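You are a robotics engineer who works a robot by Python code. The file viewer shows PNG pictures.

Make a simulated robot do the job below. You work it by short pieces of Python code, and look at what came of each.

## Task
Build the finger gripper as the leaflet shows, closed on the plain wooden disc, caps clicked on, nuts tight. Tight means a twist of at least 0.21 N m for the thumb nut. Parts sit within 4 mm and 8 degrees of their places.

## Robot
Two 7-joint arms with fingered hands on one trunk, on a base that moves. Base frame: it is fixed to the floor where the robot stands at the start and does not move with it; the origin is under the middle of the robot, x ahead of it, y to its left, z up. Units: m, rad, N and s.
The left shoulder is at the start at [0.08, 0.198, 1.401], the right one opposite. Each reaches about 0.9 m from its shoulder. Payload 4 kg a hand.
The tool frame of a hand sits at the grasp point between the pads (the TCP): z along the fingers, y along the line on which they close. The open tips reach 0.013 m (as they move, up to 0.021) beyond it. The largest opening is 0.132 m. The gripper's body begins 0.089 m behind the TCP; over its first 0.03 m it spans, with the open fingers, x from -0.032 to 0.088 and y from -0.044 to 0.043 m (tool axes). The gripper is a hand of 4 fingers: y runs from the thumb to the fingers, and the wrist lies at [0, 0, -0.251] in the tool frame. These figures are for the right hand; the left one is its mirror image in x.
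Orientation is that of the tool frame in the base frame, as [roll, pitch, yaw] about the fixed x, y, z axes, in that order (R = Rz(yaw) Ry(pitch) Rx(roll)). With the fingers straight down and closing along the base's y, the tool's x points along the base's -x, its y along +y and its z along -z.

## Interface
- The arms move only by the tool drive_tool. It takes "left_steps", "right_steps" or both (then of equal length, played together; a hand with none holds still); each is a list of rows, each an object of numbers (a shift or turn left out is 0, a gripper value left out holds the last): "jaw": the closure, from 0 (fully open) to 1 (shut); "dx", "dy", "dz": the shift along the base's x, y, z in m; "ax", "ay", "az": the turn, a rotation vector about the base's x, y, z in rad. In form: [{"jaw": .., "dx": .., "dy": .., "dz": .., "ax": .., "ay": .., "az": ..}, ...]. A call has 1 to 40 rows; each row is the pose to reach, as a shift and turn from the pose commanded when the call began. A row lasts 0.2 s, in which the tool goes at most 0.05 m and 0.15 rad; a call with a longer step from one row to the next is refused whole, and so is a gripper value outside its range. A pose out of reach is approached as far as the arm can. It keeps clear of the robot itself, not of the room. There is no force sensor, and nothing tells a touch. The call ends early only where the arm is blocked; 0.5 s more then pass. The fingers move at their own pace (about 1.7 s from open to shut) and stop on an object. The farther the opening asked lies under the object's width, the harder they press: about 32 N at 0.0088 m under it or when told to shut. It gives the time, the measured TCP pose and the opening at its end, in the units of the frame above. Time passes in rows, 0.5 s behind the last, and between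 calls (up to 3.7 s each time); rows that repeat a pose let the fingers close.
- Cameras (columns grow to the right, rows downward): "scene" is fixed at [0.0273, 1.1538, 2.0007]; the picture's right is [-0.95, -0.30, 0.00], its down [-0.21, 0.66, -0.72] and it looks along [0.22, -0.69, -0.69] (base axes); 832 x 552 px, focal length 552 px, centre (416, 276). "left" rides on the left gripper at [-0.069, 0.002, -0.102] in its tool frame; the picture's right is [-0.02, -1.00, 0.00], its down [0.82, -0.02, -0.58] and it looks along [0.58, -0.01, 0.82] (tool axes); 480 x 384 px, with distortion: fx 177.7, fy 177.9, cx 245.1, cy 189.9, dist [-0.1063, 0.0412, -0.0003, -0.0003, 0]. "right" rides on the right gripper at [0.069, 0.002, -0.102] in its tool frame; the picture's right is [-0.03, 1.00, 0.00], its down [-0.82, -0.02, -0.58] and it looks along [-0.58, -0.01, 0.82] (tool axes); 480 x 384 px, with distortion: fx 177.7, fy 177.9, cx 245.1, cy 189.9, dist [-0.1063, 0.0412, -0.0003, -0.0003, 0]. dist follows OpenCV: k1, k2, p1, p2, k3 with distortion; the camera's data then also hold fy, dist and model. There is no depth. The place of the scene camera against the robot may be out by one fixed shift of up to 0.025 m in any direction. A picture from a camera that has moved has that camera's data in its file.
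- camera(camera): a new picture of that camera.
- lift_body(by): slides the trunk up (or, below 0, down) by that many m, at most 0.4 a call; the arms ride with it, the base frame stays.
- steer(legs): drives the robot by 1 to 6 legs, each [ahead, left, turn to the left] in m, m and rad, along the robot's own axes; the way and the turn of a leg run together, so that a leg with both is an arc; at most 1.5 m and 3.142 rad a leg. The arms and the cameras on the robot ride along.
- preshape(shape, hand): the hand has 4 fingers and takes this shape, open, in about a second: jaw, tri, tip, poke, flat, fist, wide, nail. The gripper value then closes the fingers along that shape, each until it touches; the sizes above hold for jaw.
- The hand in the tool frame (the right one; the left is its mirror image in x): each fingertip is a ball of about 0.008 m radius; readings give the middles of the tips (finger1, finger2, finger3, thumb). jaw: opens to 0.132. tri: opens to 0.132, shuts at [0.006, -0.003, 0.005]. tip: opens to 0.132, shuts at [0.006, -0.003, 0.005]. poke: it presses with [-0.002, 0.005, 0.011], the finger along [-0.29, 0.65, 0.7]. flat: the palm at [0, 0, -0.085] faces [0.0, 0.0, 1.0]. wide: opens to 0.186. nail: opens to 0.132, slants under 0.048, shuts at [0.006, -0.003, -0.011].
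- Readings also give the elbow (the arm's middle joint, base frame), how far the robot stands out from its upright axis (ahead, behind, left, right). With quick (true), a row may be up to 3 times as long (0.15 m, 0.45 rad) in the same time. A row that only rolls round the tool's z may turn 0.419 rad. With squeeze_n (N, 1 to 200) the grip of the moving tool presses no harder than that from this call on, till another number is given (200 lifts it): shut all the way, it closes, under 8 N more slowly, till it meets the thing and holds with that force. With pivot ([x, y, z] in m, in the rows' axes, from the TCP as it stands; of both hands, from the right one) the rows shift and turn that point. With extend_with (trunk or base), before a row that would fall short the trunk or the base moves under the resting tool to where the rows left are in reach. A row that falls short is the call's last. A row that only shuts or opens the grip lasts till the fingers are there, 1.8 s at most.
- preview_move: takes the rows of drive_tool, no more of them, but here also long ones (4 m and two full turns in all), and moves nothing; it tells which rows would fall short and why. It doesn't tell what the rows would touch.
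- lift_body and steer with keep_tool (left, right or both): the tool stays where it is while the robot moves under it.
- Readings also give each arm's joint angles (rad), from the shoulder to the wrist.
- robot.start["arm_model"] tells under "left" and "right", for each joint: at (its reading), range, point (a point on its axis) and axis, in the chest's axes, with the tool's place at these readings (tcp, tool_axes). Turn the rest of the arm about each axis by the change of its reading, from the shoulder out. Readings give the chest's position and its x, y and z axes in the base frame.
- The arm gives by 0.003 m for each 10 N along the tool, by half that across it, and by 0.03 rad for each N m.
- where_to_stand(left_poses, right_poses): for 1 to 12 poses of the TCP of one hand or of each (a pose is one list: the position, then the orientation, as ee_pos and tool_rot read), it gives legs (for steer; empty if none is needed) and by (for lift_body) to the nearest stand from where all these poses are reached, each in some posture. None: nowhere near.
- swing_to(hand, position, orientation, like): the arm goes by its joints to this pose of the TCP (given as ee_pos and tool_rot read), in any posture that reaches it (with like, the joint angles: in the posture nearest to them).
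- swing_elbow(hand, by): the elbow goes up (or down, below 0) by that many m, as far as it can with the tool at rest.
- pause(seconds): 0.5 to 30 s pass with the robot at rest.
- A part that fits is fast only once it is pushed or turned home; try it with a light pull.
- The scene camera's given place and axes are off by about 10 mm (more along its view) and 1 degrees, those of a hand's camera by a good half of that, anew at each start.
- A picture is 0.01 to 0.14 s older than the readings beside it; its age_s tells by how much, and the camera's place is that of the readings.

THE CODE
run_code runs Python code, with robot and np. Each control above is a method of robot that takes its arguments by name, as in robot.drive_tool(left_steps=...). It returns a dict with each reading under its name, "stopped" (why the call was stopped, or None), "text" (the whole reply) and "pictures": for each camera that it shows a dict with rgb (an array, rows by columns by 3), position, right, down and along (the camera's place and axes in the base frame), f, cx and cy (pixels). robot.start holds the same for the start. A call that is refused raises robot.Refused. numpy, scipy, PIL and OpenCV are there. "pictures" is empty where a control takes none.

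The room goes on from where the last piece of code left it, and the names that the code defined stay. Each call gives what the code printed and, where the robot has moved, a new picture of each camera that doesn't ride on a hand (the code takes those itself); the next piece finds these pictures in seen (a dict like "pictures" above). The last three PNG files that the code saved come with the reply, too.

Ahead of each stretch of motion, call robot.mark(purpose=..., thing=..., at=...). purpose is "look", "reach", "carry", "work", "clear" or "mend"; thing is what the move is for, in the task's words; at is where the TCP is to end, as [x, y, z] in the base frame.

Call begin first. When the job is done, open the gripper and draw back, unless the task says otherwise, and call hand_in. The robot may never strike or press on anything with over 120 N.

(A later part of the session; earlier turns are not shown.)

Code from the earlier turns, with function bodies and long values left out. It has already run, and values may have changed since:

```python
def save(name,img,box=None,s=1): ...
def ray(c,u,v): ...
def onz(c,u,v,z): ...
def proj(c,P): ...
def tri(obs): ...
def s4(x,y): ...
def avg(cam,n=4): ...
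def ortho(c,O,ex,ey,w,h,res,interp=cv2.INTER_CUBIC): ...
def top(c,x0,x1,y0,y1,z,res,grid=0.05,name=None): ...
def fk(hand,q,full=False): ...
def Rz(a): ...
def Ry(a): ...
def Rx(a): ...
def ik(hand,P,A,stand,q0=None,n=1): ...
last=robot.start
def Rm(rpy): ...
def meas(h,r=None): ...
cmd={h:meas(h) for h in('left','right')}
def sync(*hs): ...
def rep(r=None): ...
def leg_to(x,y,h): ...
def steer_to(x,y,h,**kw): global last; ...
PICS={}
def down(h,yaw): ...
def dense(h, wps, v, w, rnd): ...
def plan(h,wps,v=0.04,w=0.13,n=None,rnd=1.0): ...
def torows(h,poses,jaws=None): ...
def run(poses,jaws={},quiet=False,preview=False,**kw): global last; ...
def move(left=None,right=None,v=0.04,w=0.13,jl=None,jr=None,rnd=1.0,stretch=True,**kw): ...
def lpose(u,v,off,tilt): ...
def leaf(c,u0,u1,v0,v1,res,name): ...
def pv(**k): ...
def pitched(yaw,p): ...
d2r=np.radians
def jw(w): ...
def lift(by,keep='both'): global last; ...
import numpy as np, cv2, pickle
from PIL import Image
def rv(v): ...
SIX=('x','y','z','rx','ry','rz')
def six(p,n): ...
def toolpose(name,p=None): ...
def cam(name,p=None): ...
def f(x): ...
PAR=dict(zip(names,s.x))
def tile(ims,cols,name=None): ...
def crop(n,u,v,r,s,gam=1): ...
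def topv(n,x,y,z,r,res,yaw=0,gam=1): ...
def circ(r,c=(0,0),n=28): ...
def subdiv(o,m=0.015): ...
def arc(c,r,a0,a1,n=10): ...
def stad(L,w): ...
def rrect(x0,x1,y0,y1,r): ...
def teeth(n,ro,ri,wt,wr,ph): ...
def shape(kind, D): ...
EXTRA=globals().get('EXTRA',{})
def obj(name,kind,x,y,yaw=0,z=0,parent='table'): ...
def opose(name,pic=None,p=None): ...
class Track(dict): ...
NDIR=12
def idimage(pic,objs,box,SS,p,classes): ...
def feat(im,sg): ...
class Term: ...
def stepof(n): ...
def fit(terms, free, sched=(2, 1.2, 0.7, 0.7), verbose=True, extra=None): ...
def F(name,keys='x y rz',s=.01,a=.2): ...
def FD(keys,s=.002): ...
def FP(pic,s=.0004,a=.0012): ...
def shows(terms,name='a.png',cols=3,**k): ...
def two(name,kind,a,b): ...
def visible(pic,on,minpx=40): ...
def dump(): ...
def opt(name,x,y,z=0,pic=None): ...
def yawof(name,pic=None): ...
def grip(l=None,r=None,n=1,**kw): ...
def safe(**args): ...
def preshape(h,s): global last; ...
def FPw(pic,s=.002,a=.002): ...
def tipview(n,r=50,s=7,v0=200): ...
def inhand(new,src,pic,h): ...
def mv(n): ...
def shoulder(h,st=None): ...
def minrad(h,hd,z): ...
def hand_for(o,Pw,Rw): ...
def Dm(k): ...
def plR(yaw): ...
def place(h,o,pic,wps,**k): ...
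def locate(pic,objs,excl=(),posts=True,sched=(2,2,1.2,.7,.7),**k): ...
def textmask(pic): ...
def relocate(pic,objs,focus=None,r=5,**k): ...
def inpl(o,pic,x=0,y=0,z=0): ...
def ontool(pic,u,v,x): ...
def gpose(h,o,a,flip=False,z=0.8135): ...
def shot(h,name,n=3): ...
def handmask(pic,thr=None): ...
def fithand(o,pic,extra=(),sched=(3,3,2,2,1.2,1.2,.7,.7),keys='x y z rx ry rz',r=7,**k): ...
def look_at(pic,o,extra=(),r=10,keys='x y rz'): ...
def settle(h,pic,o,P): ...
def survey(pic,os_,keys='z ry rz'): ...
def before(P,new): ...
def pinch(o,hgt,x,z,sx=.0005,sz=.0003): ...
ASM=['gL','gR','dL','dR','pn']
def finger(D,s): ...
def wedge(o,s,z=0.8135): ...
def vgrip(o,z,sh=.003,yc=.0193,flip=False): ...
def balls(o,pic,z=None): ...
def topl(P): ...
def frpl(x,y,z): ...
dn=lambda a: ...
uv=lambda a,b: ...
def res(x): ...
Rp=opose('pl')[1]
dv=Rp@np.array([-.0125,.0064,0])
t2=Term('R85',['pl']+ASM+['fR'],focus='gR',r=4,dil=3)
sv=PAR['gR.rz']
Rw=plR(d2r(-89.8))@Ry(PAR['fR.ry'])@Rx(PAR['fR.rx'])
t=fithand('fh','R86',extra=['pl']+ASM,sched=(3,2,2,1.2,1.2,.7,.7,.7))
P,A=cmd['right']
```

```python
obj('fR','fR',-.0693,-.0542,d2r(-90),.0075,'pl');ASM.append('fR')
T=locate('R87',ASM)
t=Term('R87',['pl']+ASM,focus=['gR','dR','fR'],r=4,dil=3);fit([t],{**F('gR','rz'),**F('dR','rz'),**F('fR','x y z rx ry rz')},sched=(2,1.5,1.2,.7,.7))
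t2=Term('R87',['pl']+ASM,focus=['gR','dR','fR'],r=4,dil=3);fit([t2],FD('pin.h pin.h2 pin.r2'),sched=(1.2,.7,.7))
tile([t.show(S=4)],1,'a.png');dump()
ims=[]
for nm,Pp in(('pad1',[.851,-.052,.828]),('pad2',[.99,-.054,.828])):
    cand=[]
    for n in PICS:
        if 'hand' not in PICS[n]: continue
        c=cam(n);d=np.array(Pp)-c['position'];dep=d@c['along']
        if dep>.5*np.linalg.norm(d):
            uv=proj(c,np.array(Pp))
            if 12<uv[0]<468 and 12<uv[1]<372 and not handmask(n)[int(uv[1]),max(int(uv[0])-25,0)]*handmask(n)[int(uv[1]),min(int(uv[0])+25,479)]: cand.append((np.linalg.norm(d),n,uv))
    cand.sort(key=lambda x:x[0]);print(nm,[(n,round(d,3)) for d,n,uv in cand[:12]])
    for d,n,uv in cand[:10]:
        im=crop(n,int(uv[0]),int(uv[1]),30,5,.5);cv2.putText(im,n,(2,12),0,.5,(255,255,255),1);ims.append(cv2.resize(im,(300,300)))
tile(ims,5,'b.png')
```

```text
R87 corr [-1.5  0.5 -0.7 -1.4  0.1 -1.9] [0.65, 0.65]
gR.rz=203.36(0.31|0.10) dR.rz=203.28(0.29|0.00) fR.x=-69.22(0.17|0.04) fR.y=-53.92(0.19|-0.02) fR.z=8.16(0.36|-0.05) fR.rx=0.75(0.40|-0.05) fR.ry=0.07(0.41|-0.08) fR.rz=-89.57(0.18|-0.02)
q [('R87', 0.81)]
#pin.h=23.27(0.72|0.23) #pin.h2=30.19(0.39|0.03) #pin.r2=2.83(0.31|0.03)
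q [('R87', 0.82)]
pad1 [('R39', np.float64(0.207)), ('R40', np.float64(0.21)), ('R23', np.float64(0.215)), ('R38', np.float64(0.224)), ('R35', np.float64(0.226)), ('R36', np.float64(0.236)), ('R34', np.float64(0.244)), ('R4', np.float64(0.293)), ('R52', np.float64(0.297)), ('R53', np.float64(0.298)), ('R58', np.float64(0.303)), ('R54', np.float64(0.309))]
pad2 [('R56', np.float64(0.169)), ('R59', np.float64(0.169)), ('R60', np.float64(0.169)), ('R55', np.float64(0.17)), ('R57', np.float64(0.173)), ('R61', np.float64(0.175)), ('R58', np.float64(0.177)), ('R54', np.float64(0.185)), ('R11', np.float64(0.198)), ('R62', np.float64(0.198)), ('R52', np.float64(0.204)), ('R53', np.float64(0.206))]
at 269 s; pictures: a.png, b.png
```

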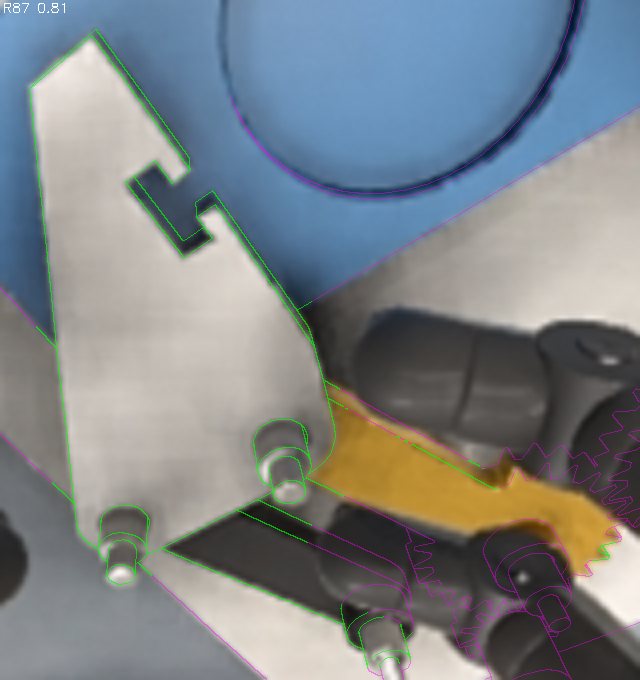

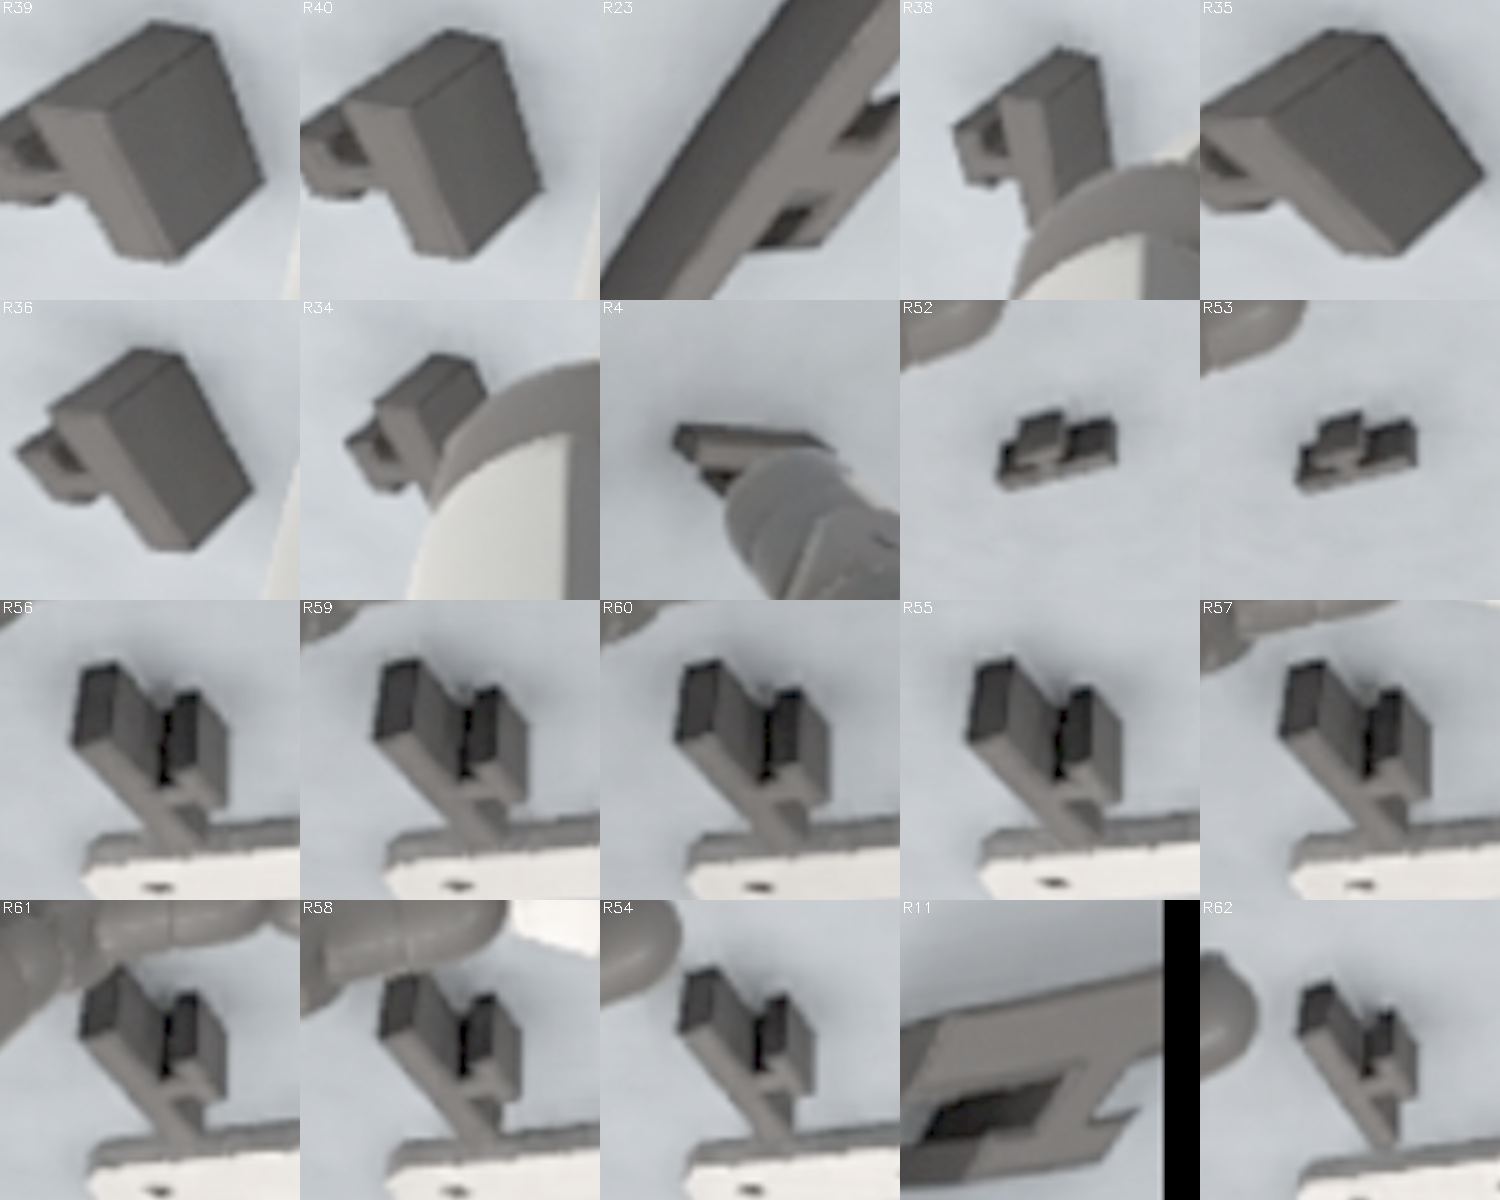

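```python
PAR['fR.z']=.0078;PAR['fR.rx']=PAR['fR.ry']=0
def pad(D):
    hd=D('k.hd')/2;hw=D('k.hw')/2;nk=D('k.nk')/2;a=-hd-D('k.nl');b=a-D('k.t');l=D('k.L')/2
    o=np.array([[hd,-hw],[hd,hw],[-hd,hw],[-hd,nk],[a,nk],[a,l],[b,l],[b,-l],[a,-l],[a,-nk],[-hd,-nk],[-hd,-hw]])
    return [(subdiv(o),[],0,D('k.h'),'pad')]
EXTRA['pad']=pad
for k,v in {'k.hd':5,'k.hw':15,'k.nk':6,'k.nl':4.4,'k.t':6,'k.L':38,'k.h':16}.items():PAR['#'+k]=v*1e-3
ims=[]
for n,x,y in(('R39',.851,-.052),('R52',.851,-.052),('R23',.851,-.052),('R56',.99,-.054),('R11',.99,-.054),('S0',.99,-.054)):
    im=top(cam(n),x-.04,x+.04,y-.04,y+.04,.8362,.0002,grid=.02);ims.append((255*(im/255)**.6).astype(np.uint8))
tile(ims,3,'a.png')
```

```text
at 269 s; pictures: a.png
```

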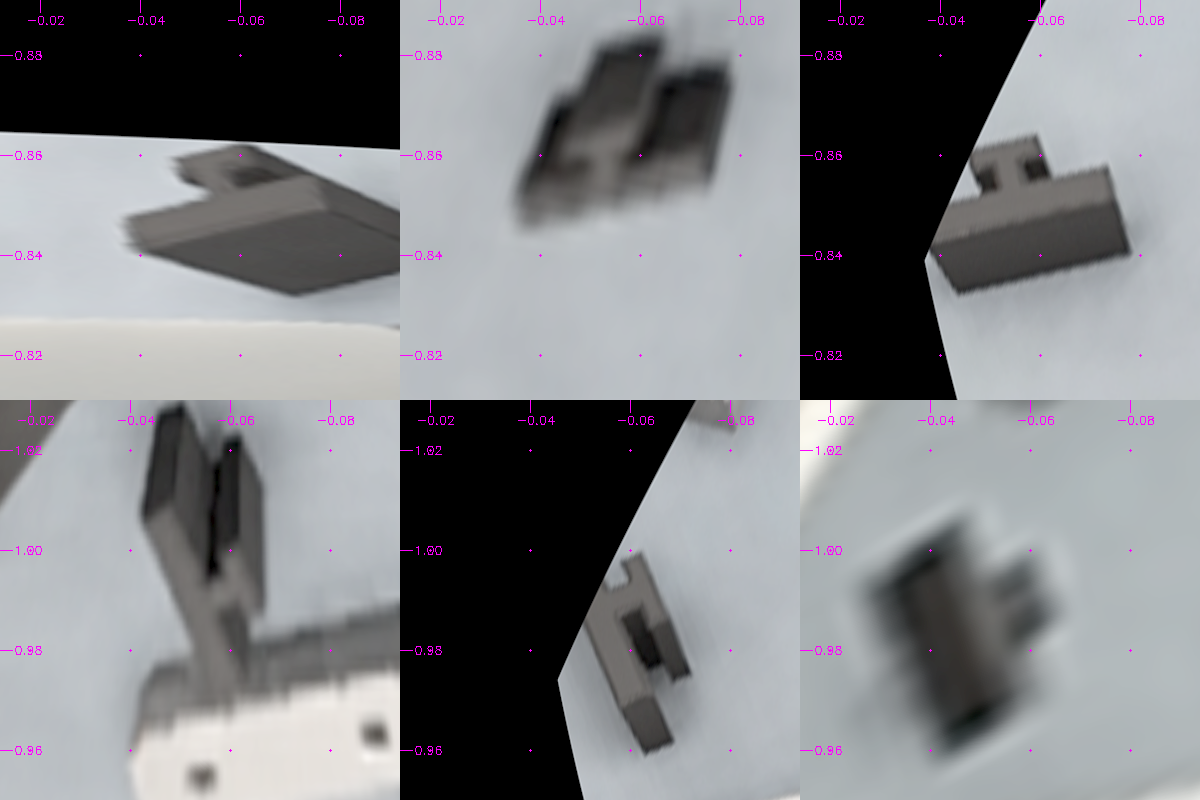

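```python
obj('k1','pad',.861,-.054,d2r(14));obj('k2','pad',.9925,-.0625,d2r(-67))
PAR['#k.hw']=.014;PAR['#k.hd']=.004;PAR['#k.nk']=.005;PAR['#k.nl']=.005
V=[('R39','k1'),('R40','k1'),('R23','k1'),('R35','k1'),('R36','k1'),('R52','k1'),('R79','k1'),('R56','k2'),('R54','k2'),('R11','k2'),('R52','k2'),('R67','k2')]
sv=dict(PAR)
def mk(r): return [Term(n,[o]+(['br0'] if o=='k2' else []),focus=o,r=r,hand=False,sd=.15) for n,o in V]
fr={**F('k1'),**F('k2')}
for n,o in V: fr.update({n+'.'+k:(PAR.get(n+'.'+k,0),.0015) for k in 'xy'});fr[n+'.z']=(PAR.get(n+'.z',0),.0005)
TT=mk(7);fit(TT,fr,sched=(4,3,2,2),verbose=0)
TT=mk(4);fit(TT,{**fr,**FD('k.hd k.hw k.nk k.nl k.t k.L k.h')},sched=(2,1.2,1.2,.7,.7,.7))
tile([cv2.resize(t.show(size=380,gam=.5),(380,380)) for t in TT],4,'a.png')
```

```text
k1.x=857.45(0.42|0.04) k1.y=-50.53(0.47|0.01) k1.rz=13.18(0.17|-0.06) k2.x=993.47(0.38|0.37) k2.y=-64.42(0.47|-0.05) k2.rz=-67.07(0.21|-0.09) #k.hd=4.78(0.12|-0.09) #k.hw=14.54(0.16|0.13) #k.nk=6.29(0.29|0.07) #k.nl=4.68(0.12|0.05) #k.t=7.22(0.08|0.02) #k.L=39.54(0.13|0.01) #k.h=15.04(0.08|-0.04)
q [('R39', 0.94), ('R40', 0.93), ('R23', 0.91), ('R35', 0.94), ('R36', 0.94), ('R52', 0.89), ('R79', 0.68), ('R56', 0.81), ('R54', 0.84), ('R11', 0.81), ('R52', 0.09), ('R67', 0.84)]
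at 269 s; pictures: a.png
```

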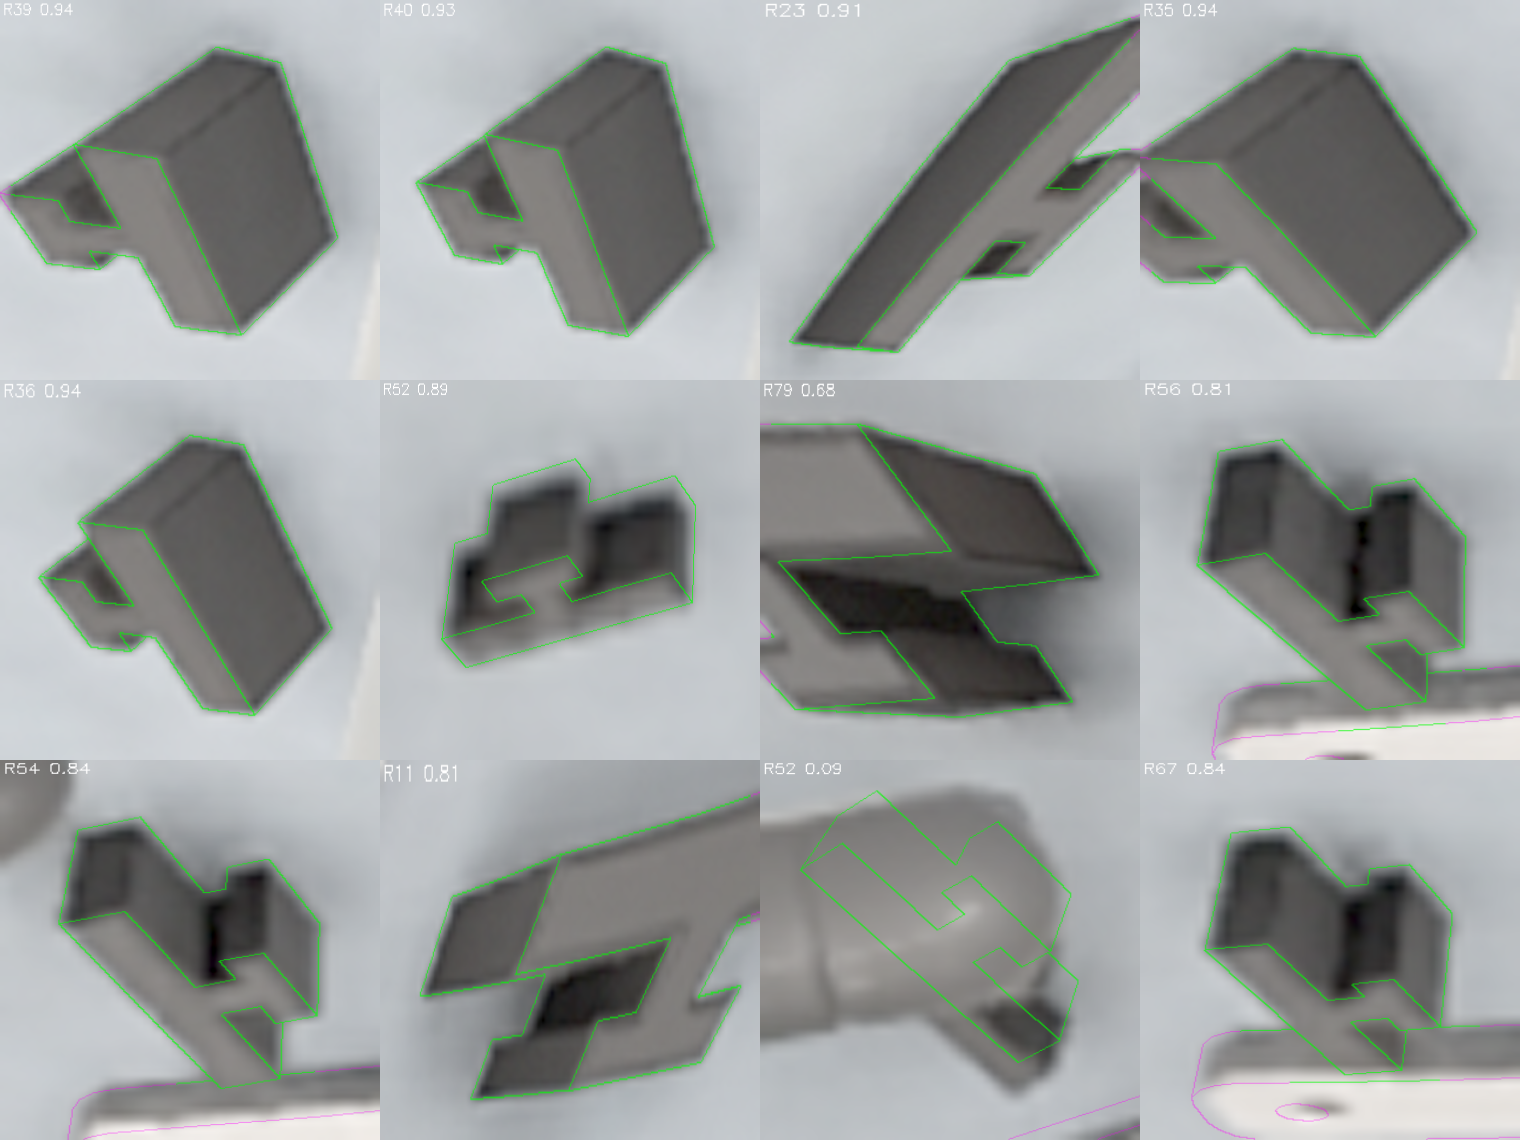

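```python
def kgrip(o,sg,hgt=.0115):
    P=opt(o,-(Dm('k.hd')/2+Dm('k.nl')+Dm('k.t')/2),0,hgt+.005);return P,down('right',yawof(o)+sg*np.pi/2)
Pg,Ag=kgrip('k1',-1);print(Pg)
P,A=cmd['right']
safe(right=[(P+[0,0,.04],A,.03)],quiet=True,jr=jw(.03))
robot.mark(purpose='reach',thing='pad',at=[float(x) for x in Pg])
steer_to(.27,.009,.45)
preshape('right','jaw')
S=shoulder('right');print(S)
W=[([.60,.25,.905],dn(-42)),([.76,.10,.90],dn(-60)),(Pg+[-.003,.012,.04],Ag)]
for w in W: print(np.linalg.norm((np.array(w[0])-S)[:2]))
safe(right=W,v=.048,rnd=1.5,jr=jw(.021))
shot('right','R88');t=look_at('R88','k1',r=8)
tile([cv2.resize(PICS['R88']['rgb'],None,fx=2,fy=2,interpolation=cv2.INTER_CUBIC),t.show(S=6,gam=.5)],2,'a.png')
```

```text
[ 0.847  -0.053   0.8367]
t 271.8 stopped None base [0.2742, 0.0132, 0.445] chest z 1.2838
  left [0.0962 0.6644 0.9015] rot [3.138, 0.0, 1.513] w 0.0278 err mm [0. 0. 0.] deg [0. 0. 0.] q [1.478, 0.051, 1.012, 0.918, 1.077, -2.613, -0.908]
  right [0.3733 0.3137 0.9102] rot [-3.12, 0.021, 2.621] w 0.0293 err mm [0. 0. 0.] deg [0. 0. 0.] q [-1.25, -0.019, 1.094, 0.929, 1.946, 2.749, 2.599]
None 0.1269 [[0.0177, 0.0723, 0.0058], [-0.018, 0.0731, 0.0054], [-0.0182, -0.0729, 0.0058], [0.0186, -0.0693, 0.0075]]
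[ 0.4337 -0.1271  0.    ]
0.41210688895537545
0.397506426611147
0.4192486601051195
t 276.2 stopped None base [0.2743, 0.0132, 0.445] chest z 1.2873
  left [0.0984 0.6649 0.9019] rot [3.141, -0.001, 1.512] w 0.0278 err mm [2.2 0.5 0.4] deg [ 0.07  0.17 -0.06] q [1.478, 0.068, 0.967, 0.948, 1.08, -2.615, -0.908]
  right [ 0.8459 -0.0414  0.8781] rot [3.141, 0.0, 1.796] w 0.0211 err mm [ 1.9 -0.4  1.4] deg [ 0.01 -0.03 -0.28] q [0.236, -0.169, 1.082, 1.047, 2.108, 2.564, 2.094]
k1 [860.6 -51.1] yaw 12.6 dz -0.5 q 0.79
at 276 s; pictures: scene, a.png
```

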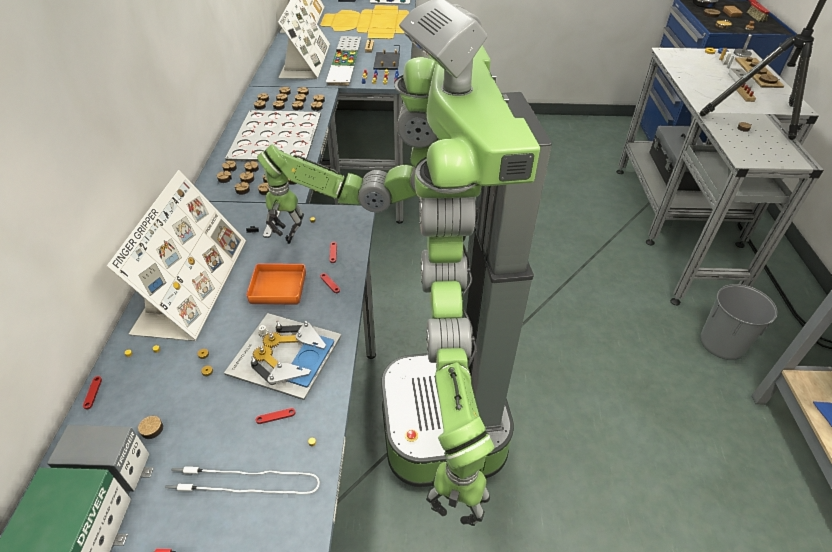

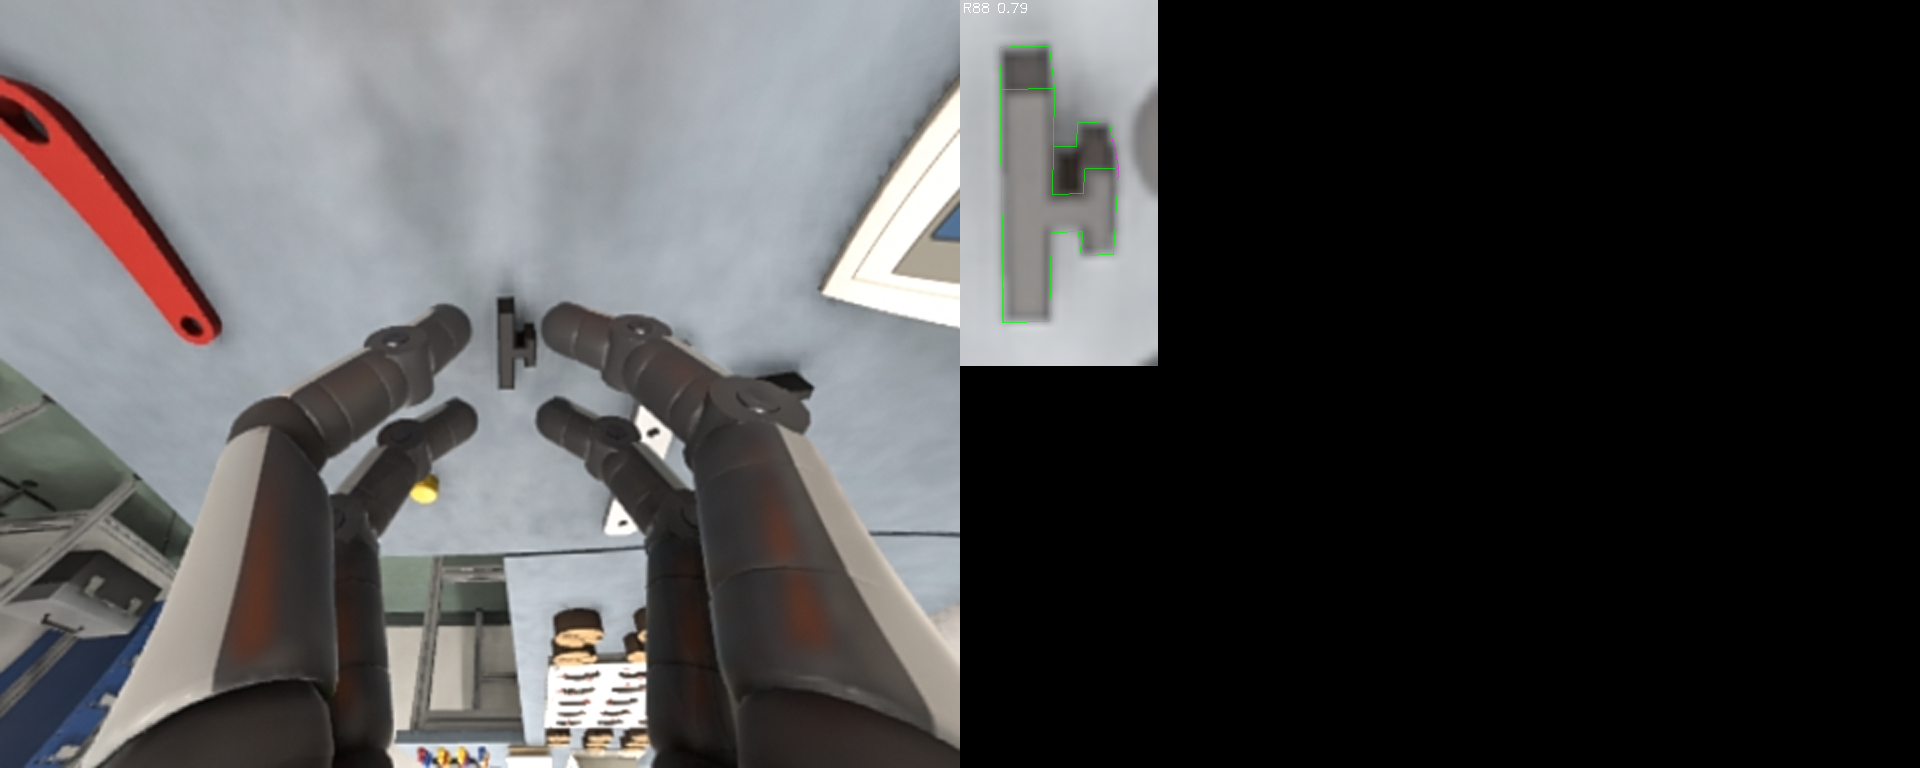

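```python
Pg,Ag=kgrip('k1',-1,.0112)
safe(right=[(Pg+[0,0,.018],Ag,.015),(Pg,Ag,.01)],rnd=.8,quiet=True)
settle('right','R89','k1',Pg);e=toolpose('R89')[0]-Pg
assert np.linalg.norm(e[:2])<.0022
run({'right':[(cmd['right'][0]-e*[1,1,1],Ag)]*5},{'right':[1.]*5},squeeze_n=6,quiet=True)
print(last['right_width'],last['right_fingertips'])
shot('right','R90');inhand('kh','k1','R89','right');PAR['kh.x']=0;PAR['kh.y']=.0107
t=fithand('kh','R90',hand=False,r=4,excl=[tuple(proj(cam('R90'),toolpose('R90')[0]+toolpose('R90')[1]@b))+(r,) for b,r in zip(PICS['R90']['tips'],(14,12,12,14))])
tile([crop('R89',255,185,45,8,.5),crop('R90',255,185,45,8,.5)],2,'a.png');tile([t.show(S=8,gam=.5)],1,'b.png')
```

```text
tcp-aim [ 0.6  0.4 -2.4] part in hand [  0.2  10.  -13.8] tips z [0.0049, 0.0052, 0.0053, 0.0046] w 0.0211
0.0029 [[0.0173, 0.011, 0.0047], [-0.0182, 0.0116, 0.005], [-0.0168, -0.0093, 0.0047], [0.0193, -0.008, 0.0045]]
kh R90 [ -0.94  12.91 -13.96] [ 2.43 -2.79 90.47] q 0.33
at 280 s; pictures: scene, a.png, b.png
```

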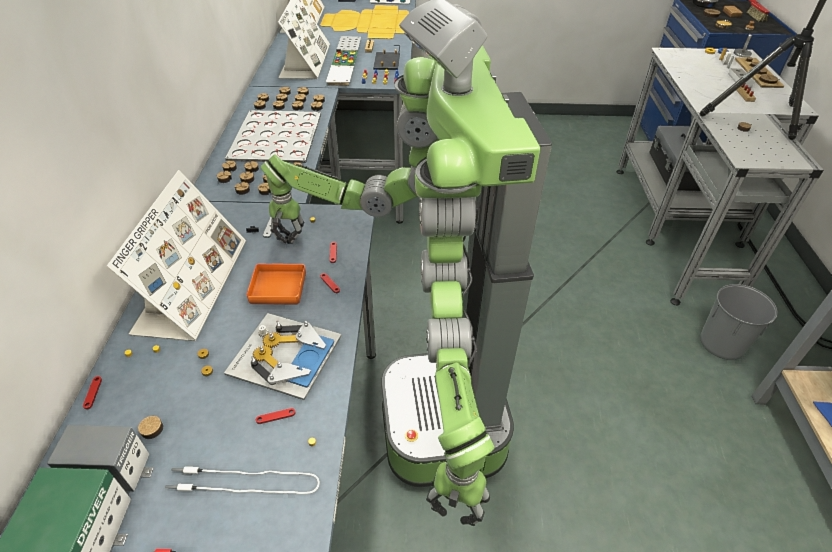

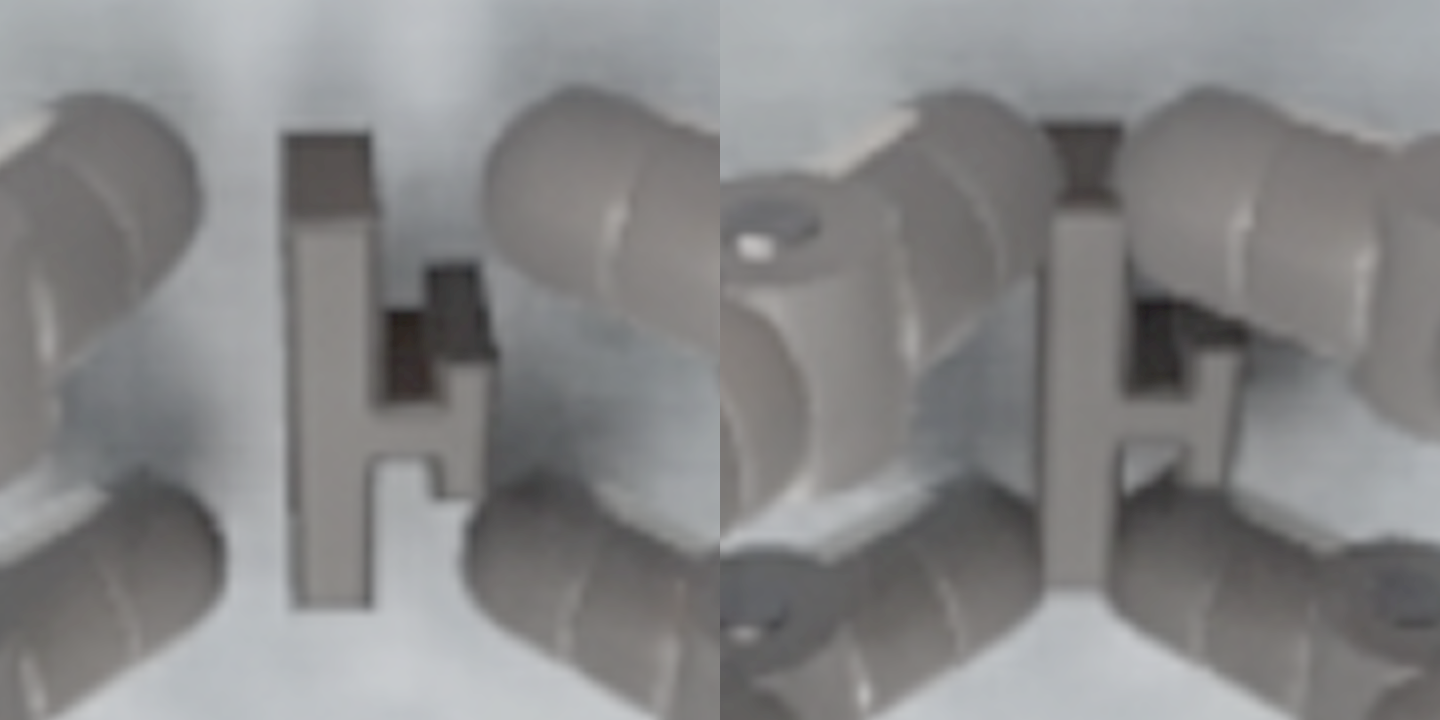

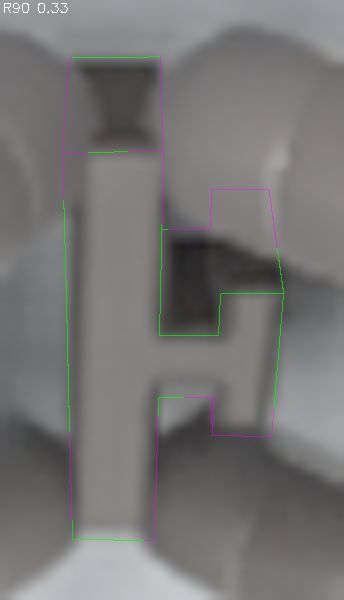

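```python
print([ (n,PICS[n]['P'][2],PICS[n]['cmd'][0][2],PAR.get(n+'.z')) for n in('R88','R89','R90')])
def padterm(pic,o='kh',extra=(),r=4):
    c=cam(pic);P,A=toolpose(pic);ex=[]
    for b in PICS[pic]['tips']:
        for k in(0,.5,1):
            w=P+A@(b+k*np.array([0,np.sign(b[1])*.012,-.018]));ex.append(tuple(proj(c,w))+(.0085/((w-c['position'])@c['along'])*c['f'],))
    return Term(pic,[o]+list(extra),focus=o,r=r,hand=False,excl=ex)
PAR['kh.z']=-.0155;PAR['kh.rx']=PAR['kh.ry']=0;PAR['kh.x']=.0005
t=padterm('R90');fit([t],F('kh','x y rz'),sched=(2,1.2,.7,.7))
def slot(side,z):
    f='fL' if side>0 else 'fR';u=-Dm('f.in')+Dm('f.lip')+Dm('f.hd')/2
    P=topl(opt(f,u,side*Dm('f.sv')));return frpl(P[0],P[1],z),plR(PAR[f+'.rz'])
Ps,Rs=slot(1,20);Ph,Ah=hand_for('kh',Ps,Rs);print(topl(Ps),Ph)
robot.mark(purpose='carry',thing='pad',at=[float(x) for x in Ph-[0,0,.012]])
P,A=cmd['right']
safe(right=[(P+[0,0,.02],A,.012),([.83,.0,.895],dn(-68),.035),([.74,.17,.905],dn(-40)),(Ph+[.02,-.05,.03],Ah),(Ph+[0,0,.014],Ah,.03),(Ph,Ah,.012)],v=.045,rnd=1.2)
shot('right','R91');T=locate('R91',ASM+['kh'])
tile([crop('R91',255,160,120,4,.8),crop('R91',255,185,45,8,.5)],2,'a.png')
```

```text
[('R88', np.float64(0.8781), np.float64(0.8766789086644807), -0.00046154149680045125), ('R89', np.float64(0.8359), np.float64(0.8363789086644807), -0.001897065591544293), ('R90', np.float64(0.8373), np.float64(0.8387548829205058), None)]
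kh.x=0.67(0.07|0.03) kh.y=12.59(0.06|0.09) kh.rz=87.83(0.20|0.06)
q [('R90', 0.34)]
[-120.9439   44.1908   20.    ] [0.5736 0.4127 0.8664]
t 283.7 stopped None base [0.2743, 0.0132, 0.445] chest z 1.2897
  left [0.098  0.6649 0.9019] rot [3.141, -0.001, 1.512] w 0.0278 err mm [1.8 0.5 0.4] deg [ 0.07  0.17 -0.06] q [1.478, 0.061, 0.963, 0.958, 1.075, -2.611, -0.911]
  right [0.5731 0.4119 0.867 ] rot [-3.139, -0.006, -3.126] w 0.0038 err mm [-0.5 -0.8  0.6] deg [-0.15  0.34  0.13] q [-0.866, 0.559, 0.522, 0.668, 2.386, 2.176, 2.108]
R91 corr [-0.7  1.4 -2.3 -0.9  1.8 -0.9] [0.59, 0.72]
at 284 s; pictures: scene, a.png
```

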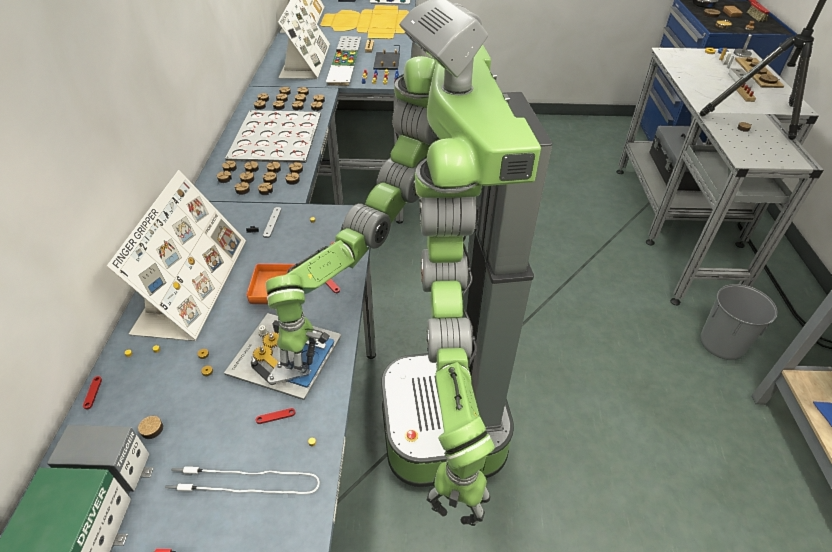

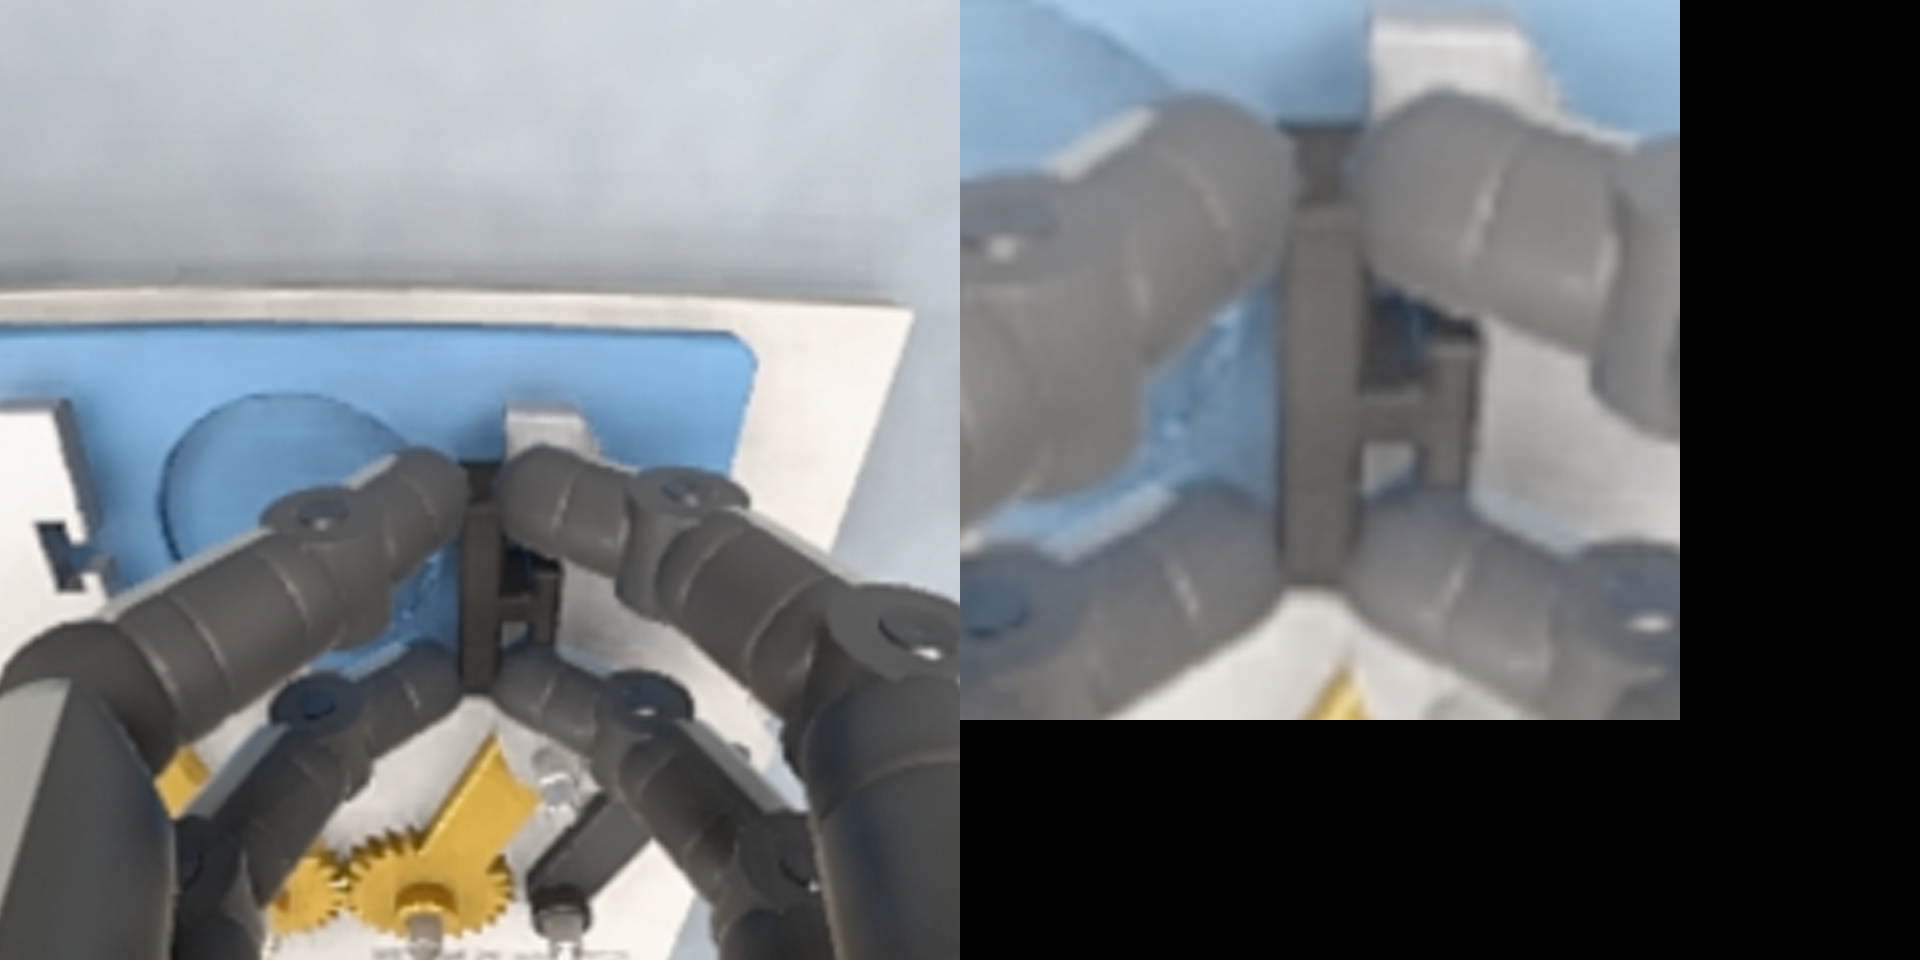

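```python
def ov(pic,objs,u,v,r,S,gam=.5):
    box=(u-r,v-r,u+r,v+r);ids=idimage(pic,objs,box,S,PAR,{}).astype(int);g=np.where(ids==0,0,1+(ids-1)//(NDIR+2)*3+np.minimum((ids-1)%(NDIR+2),2))
    o=crop(pic,u,v,r,S,gam).copy();e=np.zeros(g.shape,bool);e[:-1]|=g[:-1]!=g[1:];e[:,:-1]|=g[:,:-1]!=g[:,1:];o[e]=o[e]*.4+np.array([0,255,0])*.6;return o
tf=Term('R91',['pl']+ASM+['kh'],focus=['fL'],r=3,dil=3,excl=[[(245,150),(278,150),(278,225),(245,225)]]);sv=six(PAR,'fL');fit([tf],F('fL','x y z rz',s=.001,a=.01),sched=(1.5,1.2,.7,.7))
tf2=Term('R91',['pl']+ASM+['kh'],focus=['fR'],r=3,dil=3);fit([tf2],F('fR','x y z rz',s=.001,a=.01),sched=(1.5,1.2,.7,.7))
print(inpl('kh','R91'),topl(slot(1,15)[0]))
tile([ov('R91',['kh'],258,180,42,9),ov('R91',['fL'],258,180,42,9)],2,'a.png')
im=crop('R91',260,183,36,14,1).astype(float);im=np.clip((im-15)/80,0,1)*255;Image.fromarray(im.astype(np.uint8)).save('b.png')
```

```text
fL.x=-69.15(0.19|-0.25) fL.y=53.58(0.29|0.09) fL.z=7.83(0.54|0.84) fL.rz=89.99(0.24|0.11)
q [('R91', 0.51)]
fR.x=-68.63(0.11|0.03) fR.y=-54.27(0.17|-0.06) fR.z=8.37(0.17|-0.02) fR.rz=-89.78(0.16|-0.06)
q [('R91', 0.71)]
(array([-122.26,   44.66,   18.2 ]), array([ 0.44,  0.22, 90.08])) [-120.817    43.7724   15.    ]
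at 284 s; pictures: a.png, b.png
```

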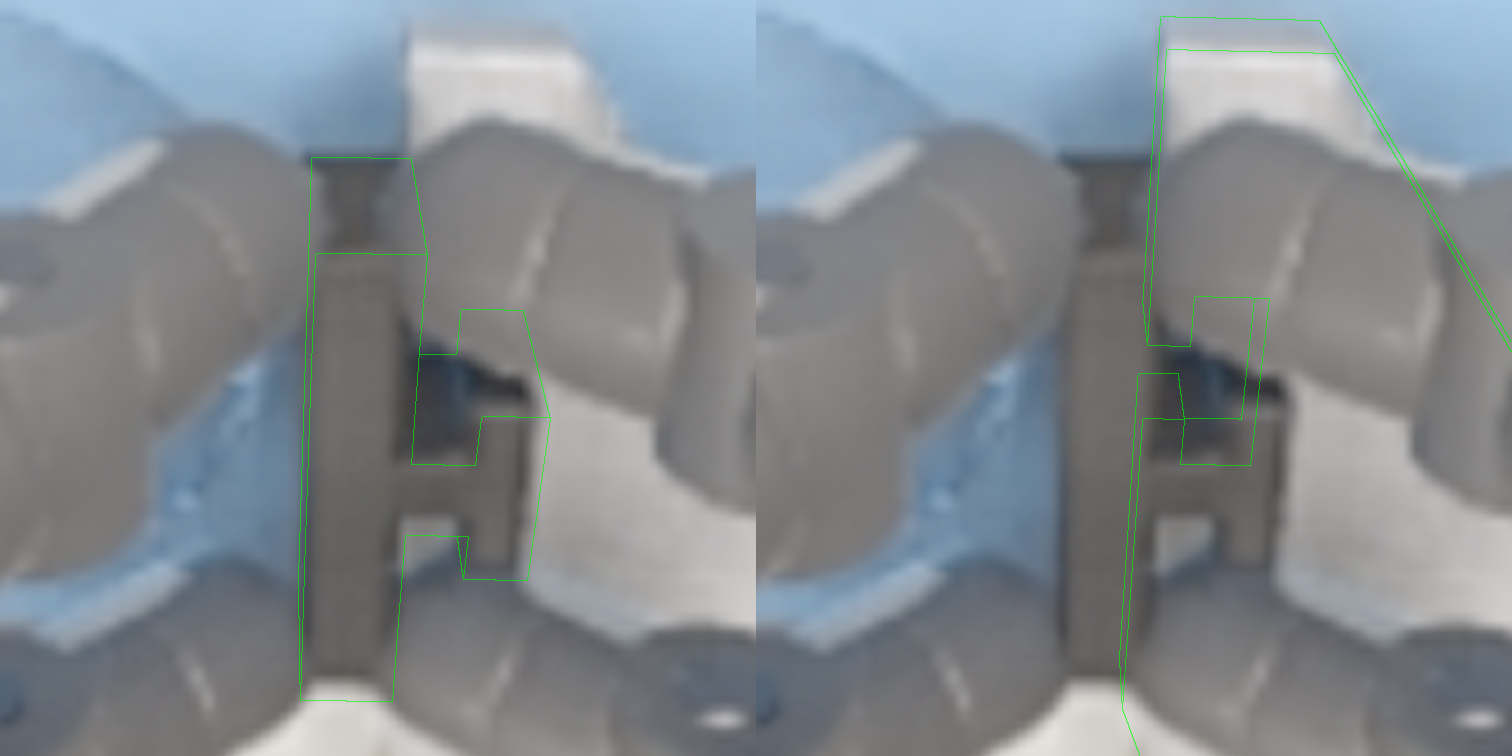

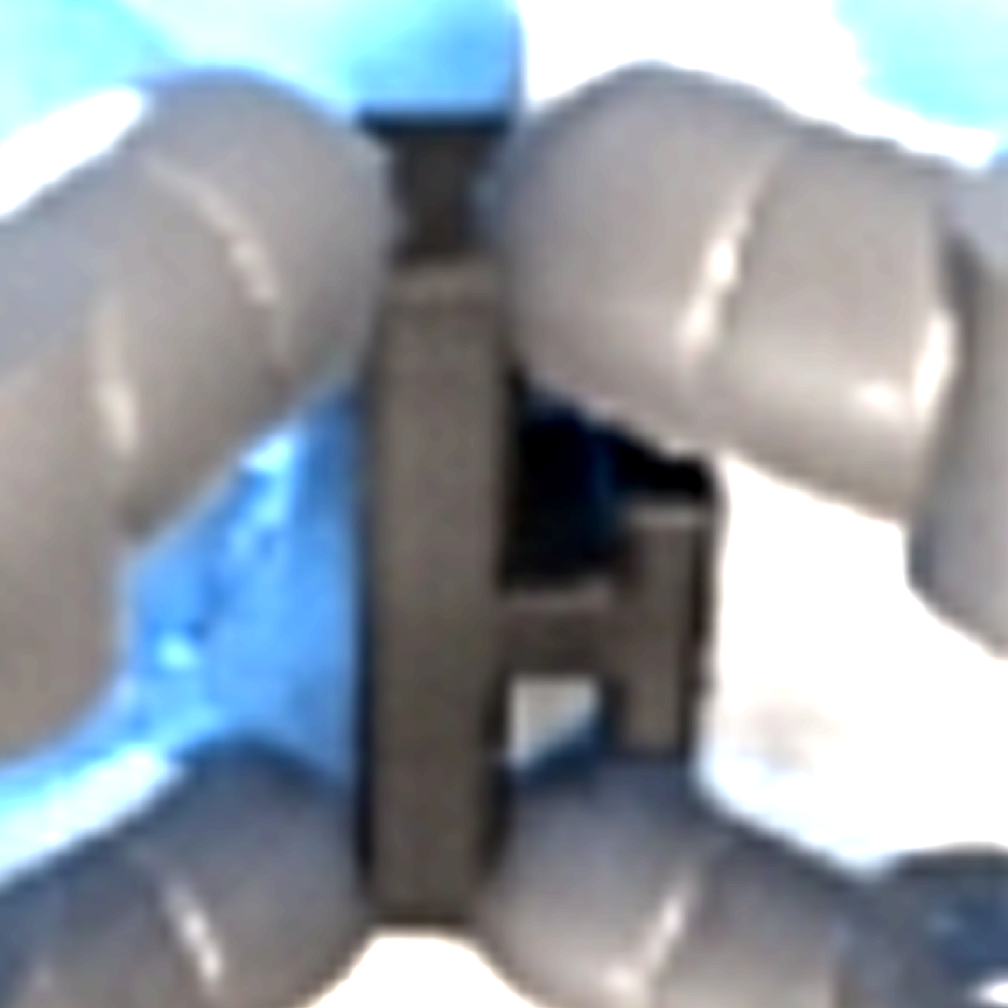

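```python
from scipy.ndimage import map_coordinates
def edge_off(pic,o,a,b,n=7,rng=2.6,sgn=0,p=None):
    # signed offset (px) of the strongest grey step from model edge a-b, along the image normal
    c=cam(pic);t,R=opose(o,pic,p);g=cv2.GaussianBlur(PICS[pic]['rgb'].astype(np.float32).mean(2),(0,0),.4)
    U=proj(c,np.linspace(a,b,n)*1e-3@R.T+t);d=U[-1]-U[0];d/=np.linalg.norm(d);nn=np.array([d[1],-d[0]]);s=np.arange(-rng,rng,.05)
    prof=np.mean([map_coordinates(g,[u[1]+s*nn[1],u[0]+s*nn[0]],order=3) for u in U],0);gr=np.gradient(prof);gr=np.abs(gr) if sgn==0 else sgn*gr;k=np.argmax(gr)
    return U.mean(0)+s[k]*nn,nn,s[k],gr[k]*20
hd=Dm('k.hd')*500;a_=-hd-Dm('k.nl')*1e3;b_=a_-Dm('k.t')*1e3;l_=Dm('k.L')*500;h_=Dm('k.h')*1e3;nk=Dm('k.nk')*500
EDG={'nearbot':([b_+2,l_,0],[a_-2,l_,0]),'fartop':([b_+2,-l_,h_],[a_-2,-l_,h_]),'left':([b_,6,h_],[b_,-6,h_]),'headR':([hd,5,h_],[hd,-4,h_]),'neckfar':([a_+1.3,-nk,h_],[-hd-1.8,-nk,h_]),'barR':([a_,-nk-1.2,h_],[a_,-nk-3.2,h_]),'necknear':([a_+1.3,nk,h_],[-hd-1.5,nk,h_]),'headnear':([-1,7.2,h_],[1,7.2,h_])}
inhand('k89','k1','R89','right');print(six(PAR,'k89')*[1e3,1e3,1e3,57.3,57.3,57.3])
for k,v in zip(SIX,[.0002,.012,-.0163,0,0,d2r(89)]):PAR['kh.'+k]=v
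for k,(a,b) in EDG.items(): print(k,np.round(edge_off('R89','k89',a,b)[2:],2),np.round(edge_off('R90','kh',a,b)[2:],2),np.round(edge_off('R91','kh',a,b)[2:],2))
tile([ov('R89',['k89'],258,180,42,9),ov('R91',['kh'],258,180,42,9)],2,'a.png')
```

```text
[  0.2288   9.9587 -13.842    0.251    0.0978  89.7246]
nearbot [-0.15 47.57] [-0.65 29.84] [-0.65 26.7 ]
fartop [ 0.5  48.18] [ 0.4  28.86] [ 0.3  56.27]
left [-0.15 55.84] [ 1.95 20.6 ] [ 0.55 19.47]
headR [-1.35 20.9 ] [-1.1  17.61] [ 0.7  42.87]
neckfar [ 0.6  27.65] [1.65 8.25] [ 0.35 23.29]
barR [-0.05 40.6 ] [ 1.  37.5] [ 0.9  37.17]
necknear [ 0.05 25.72] [-2.15 21.09] [-1.2  13.49]
headnear [-0.5 24.8] [-1.5  23.28] [-0.4  18.97]
at 284 s; pictures: a.png
```

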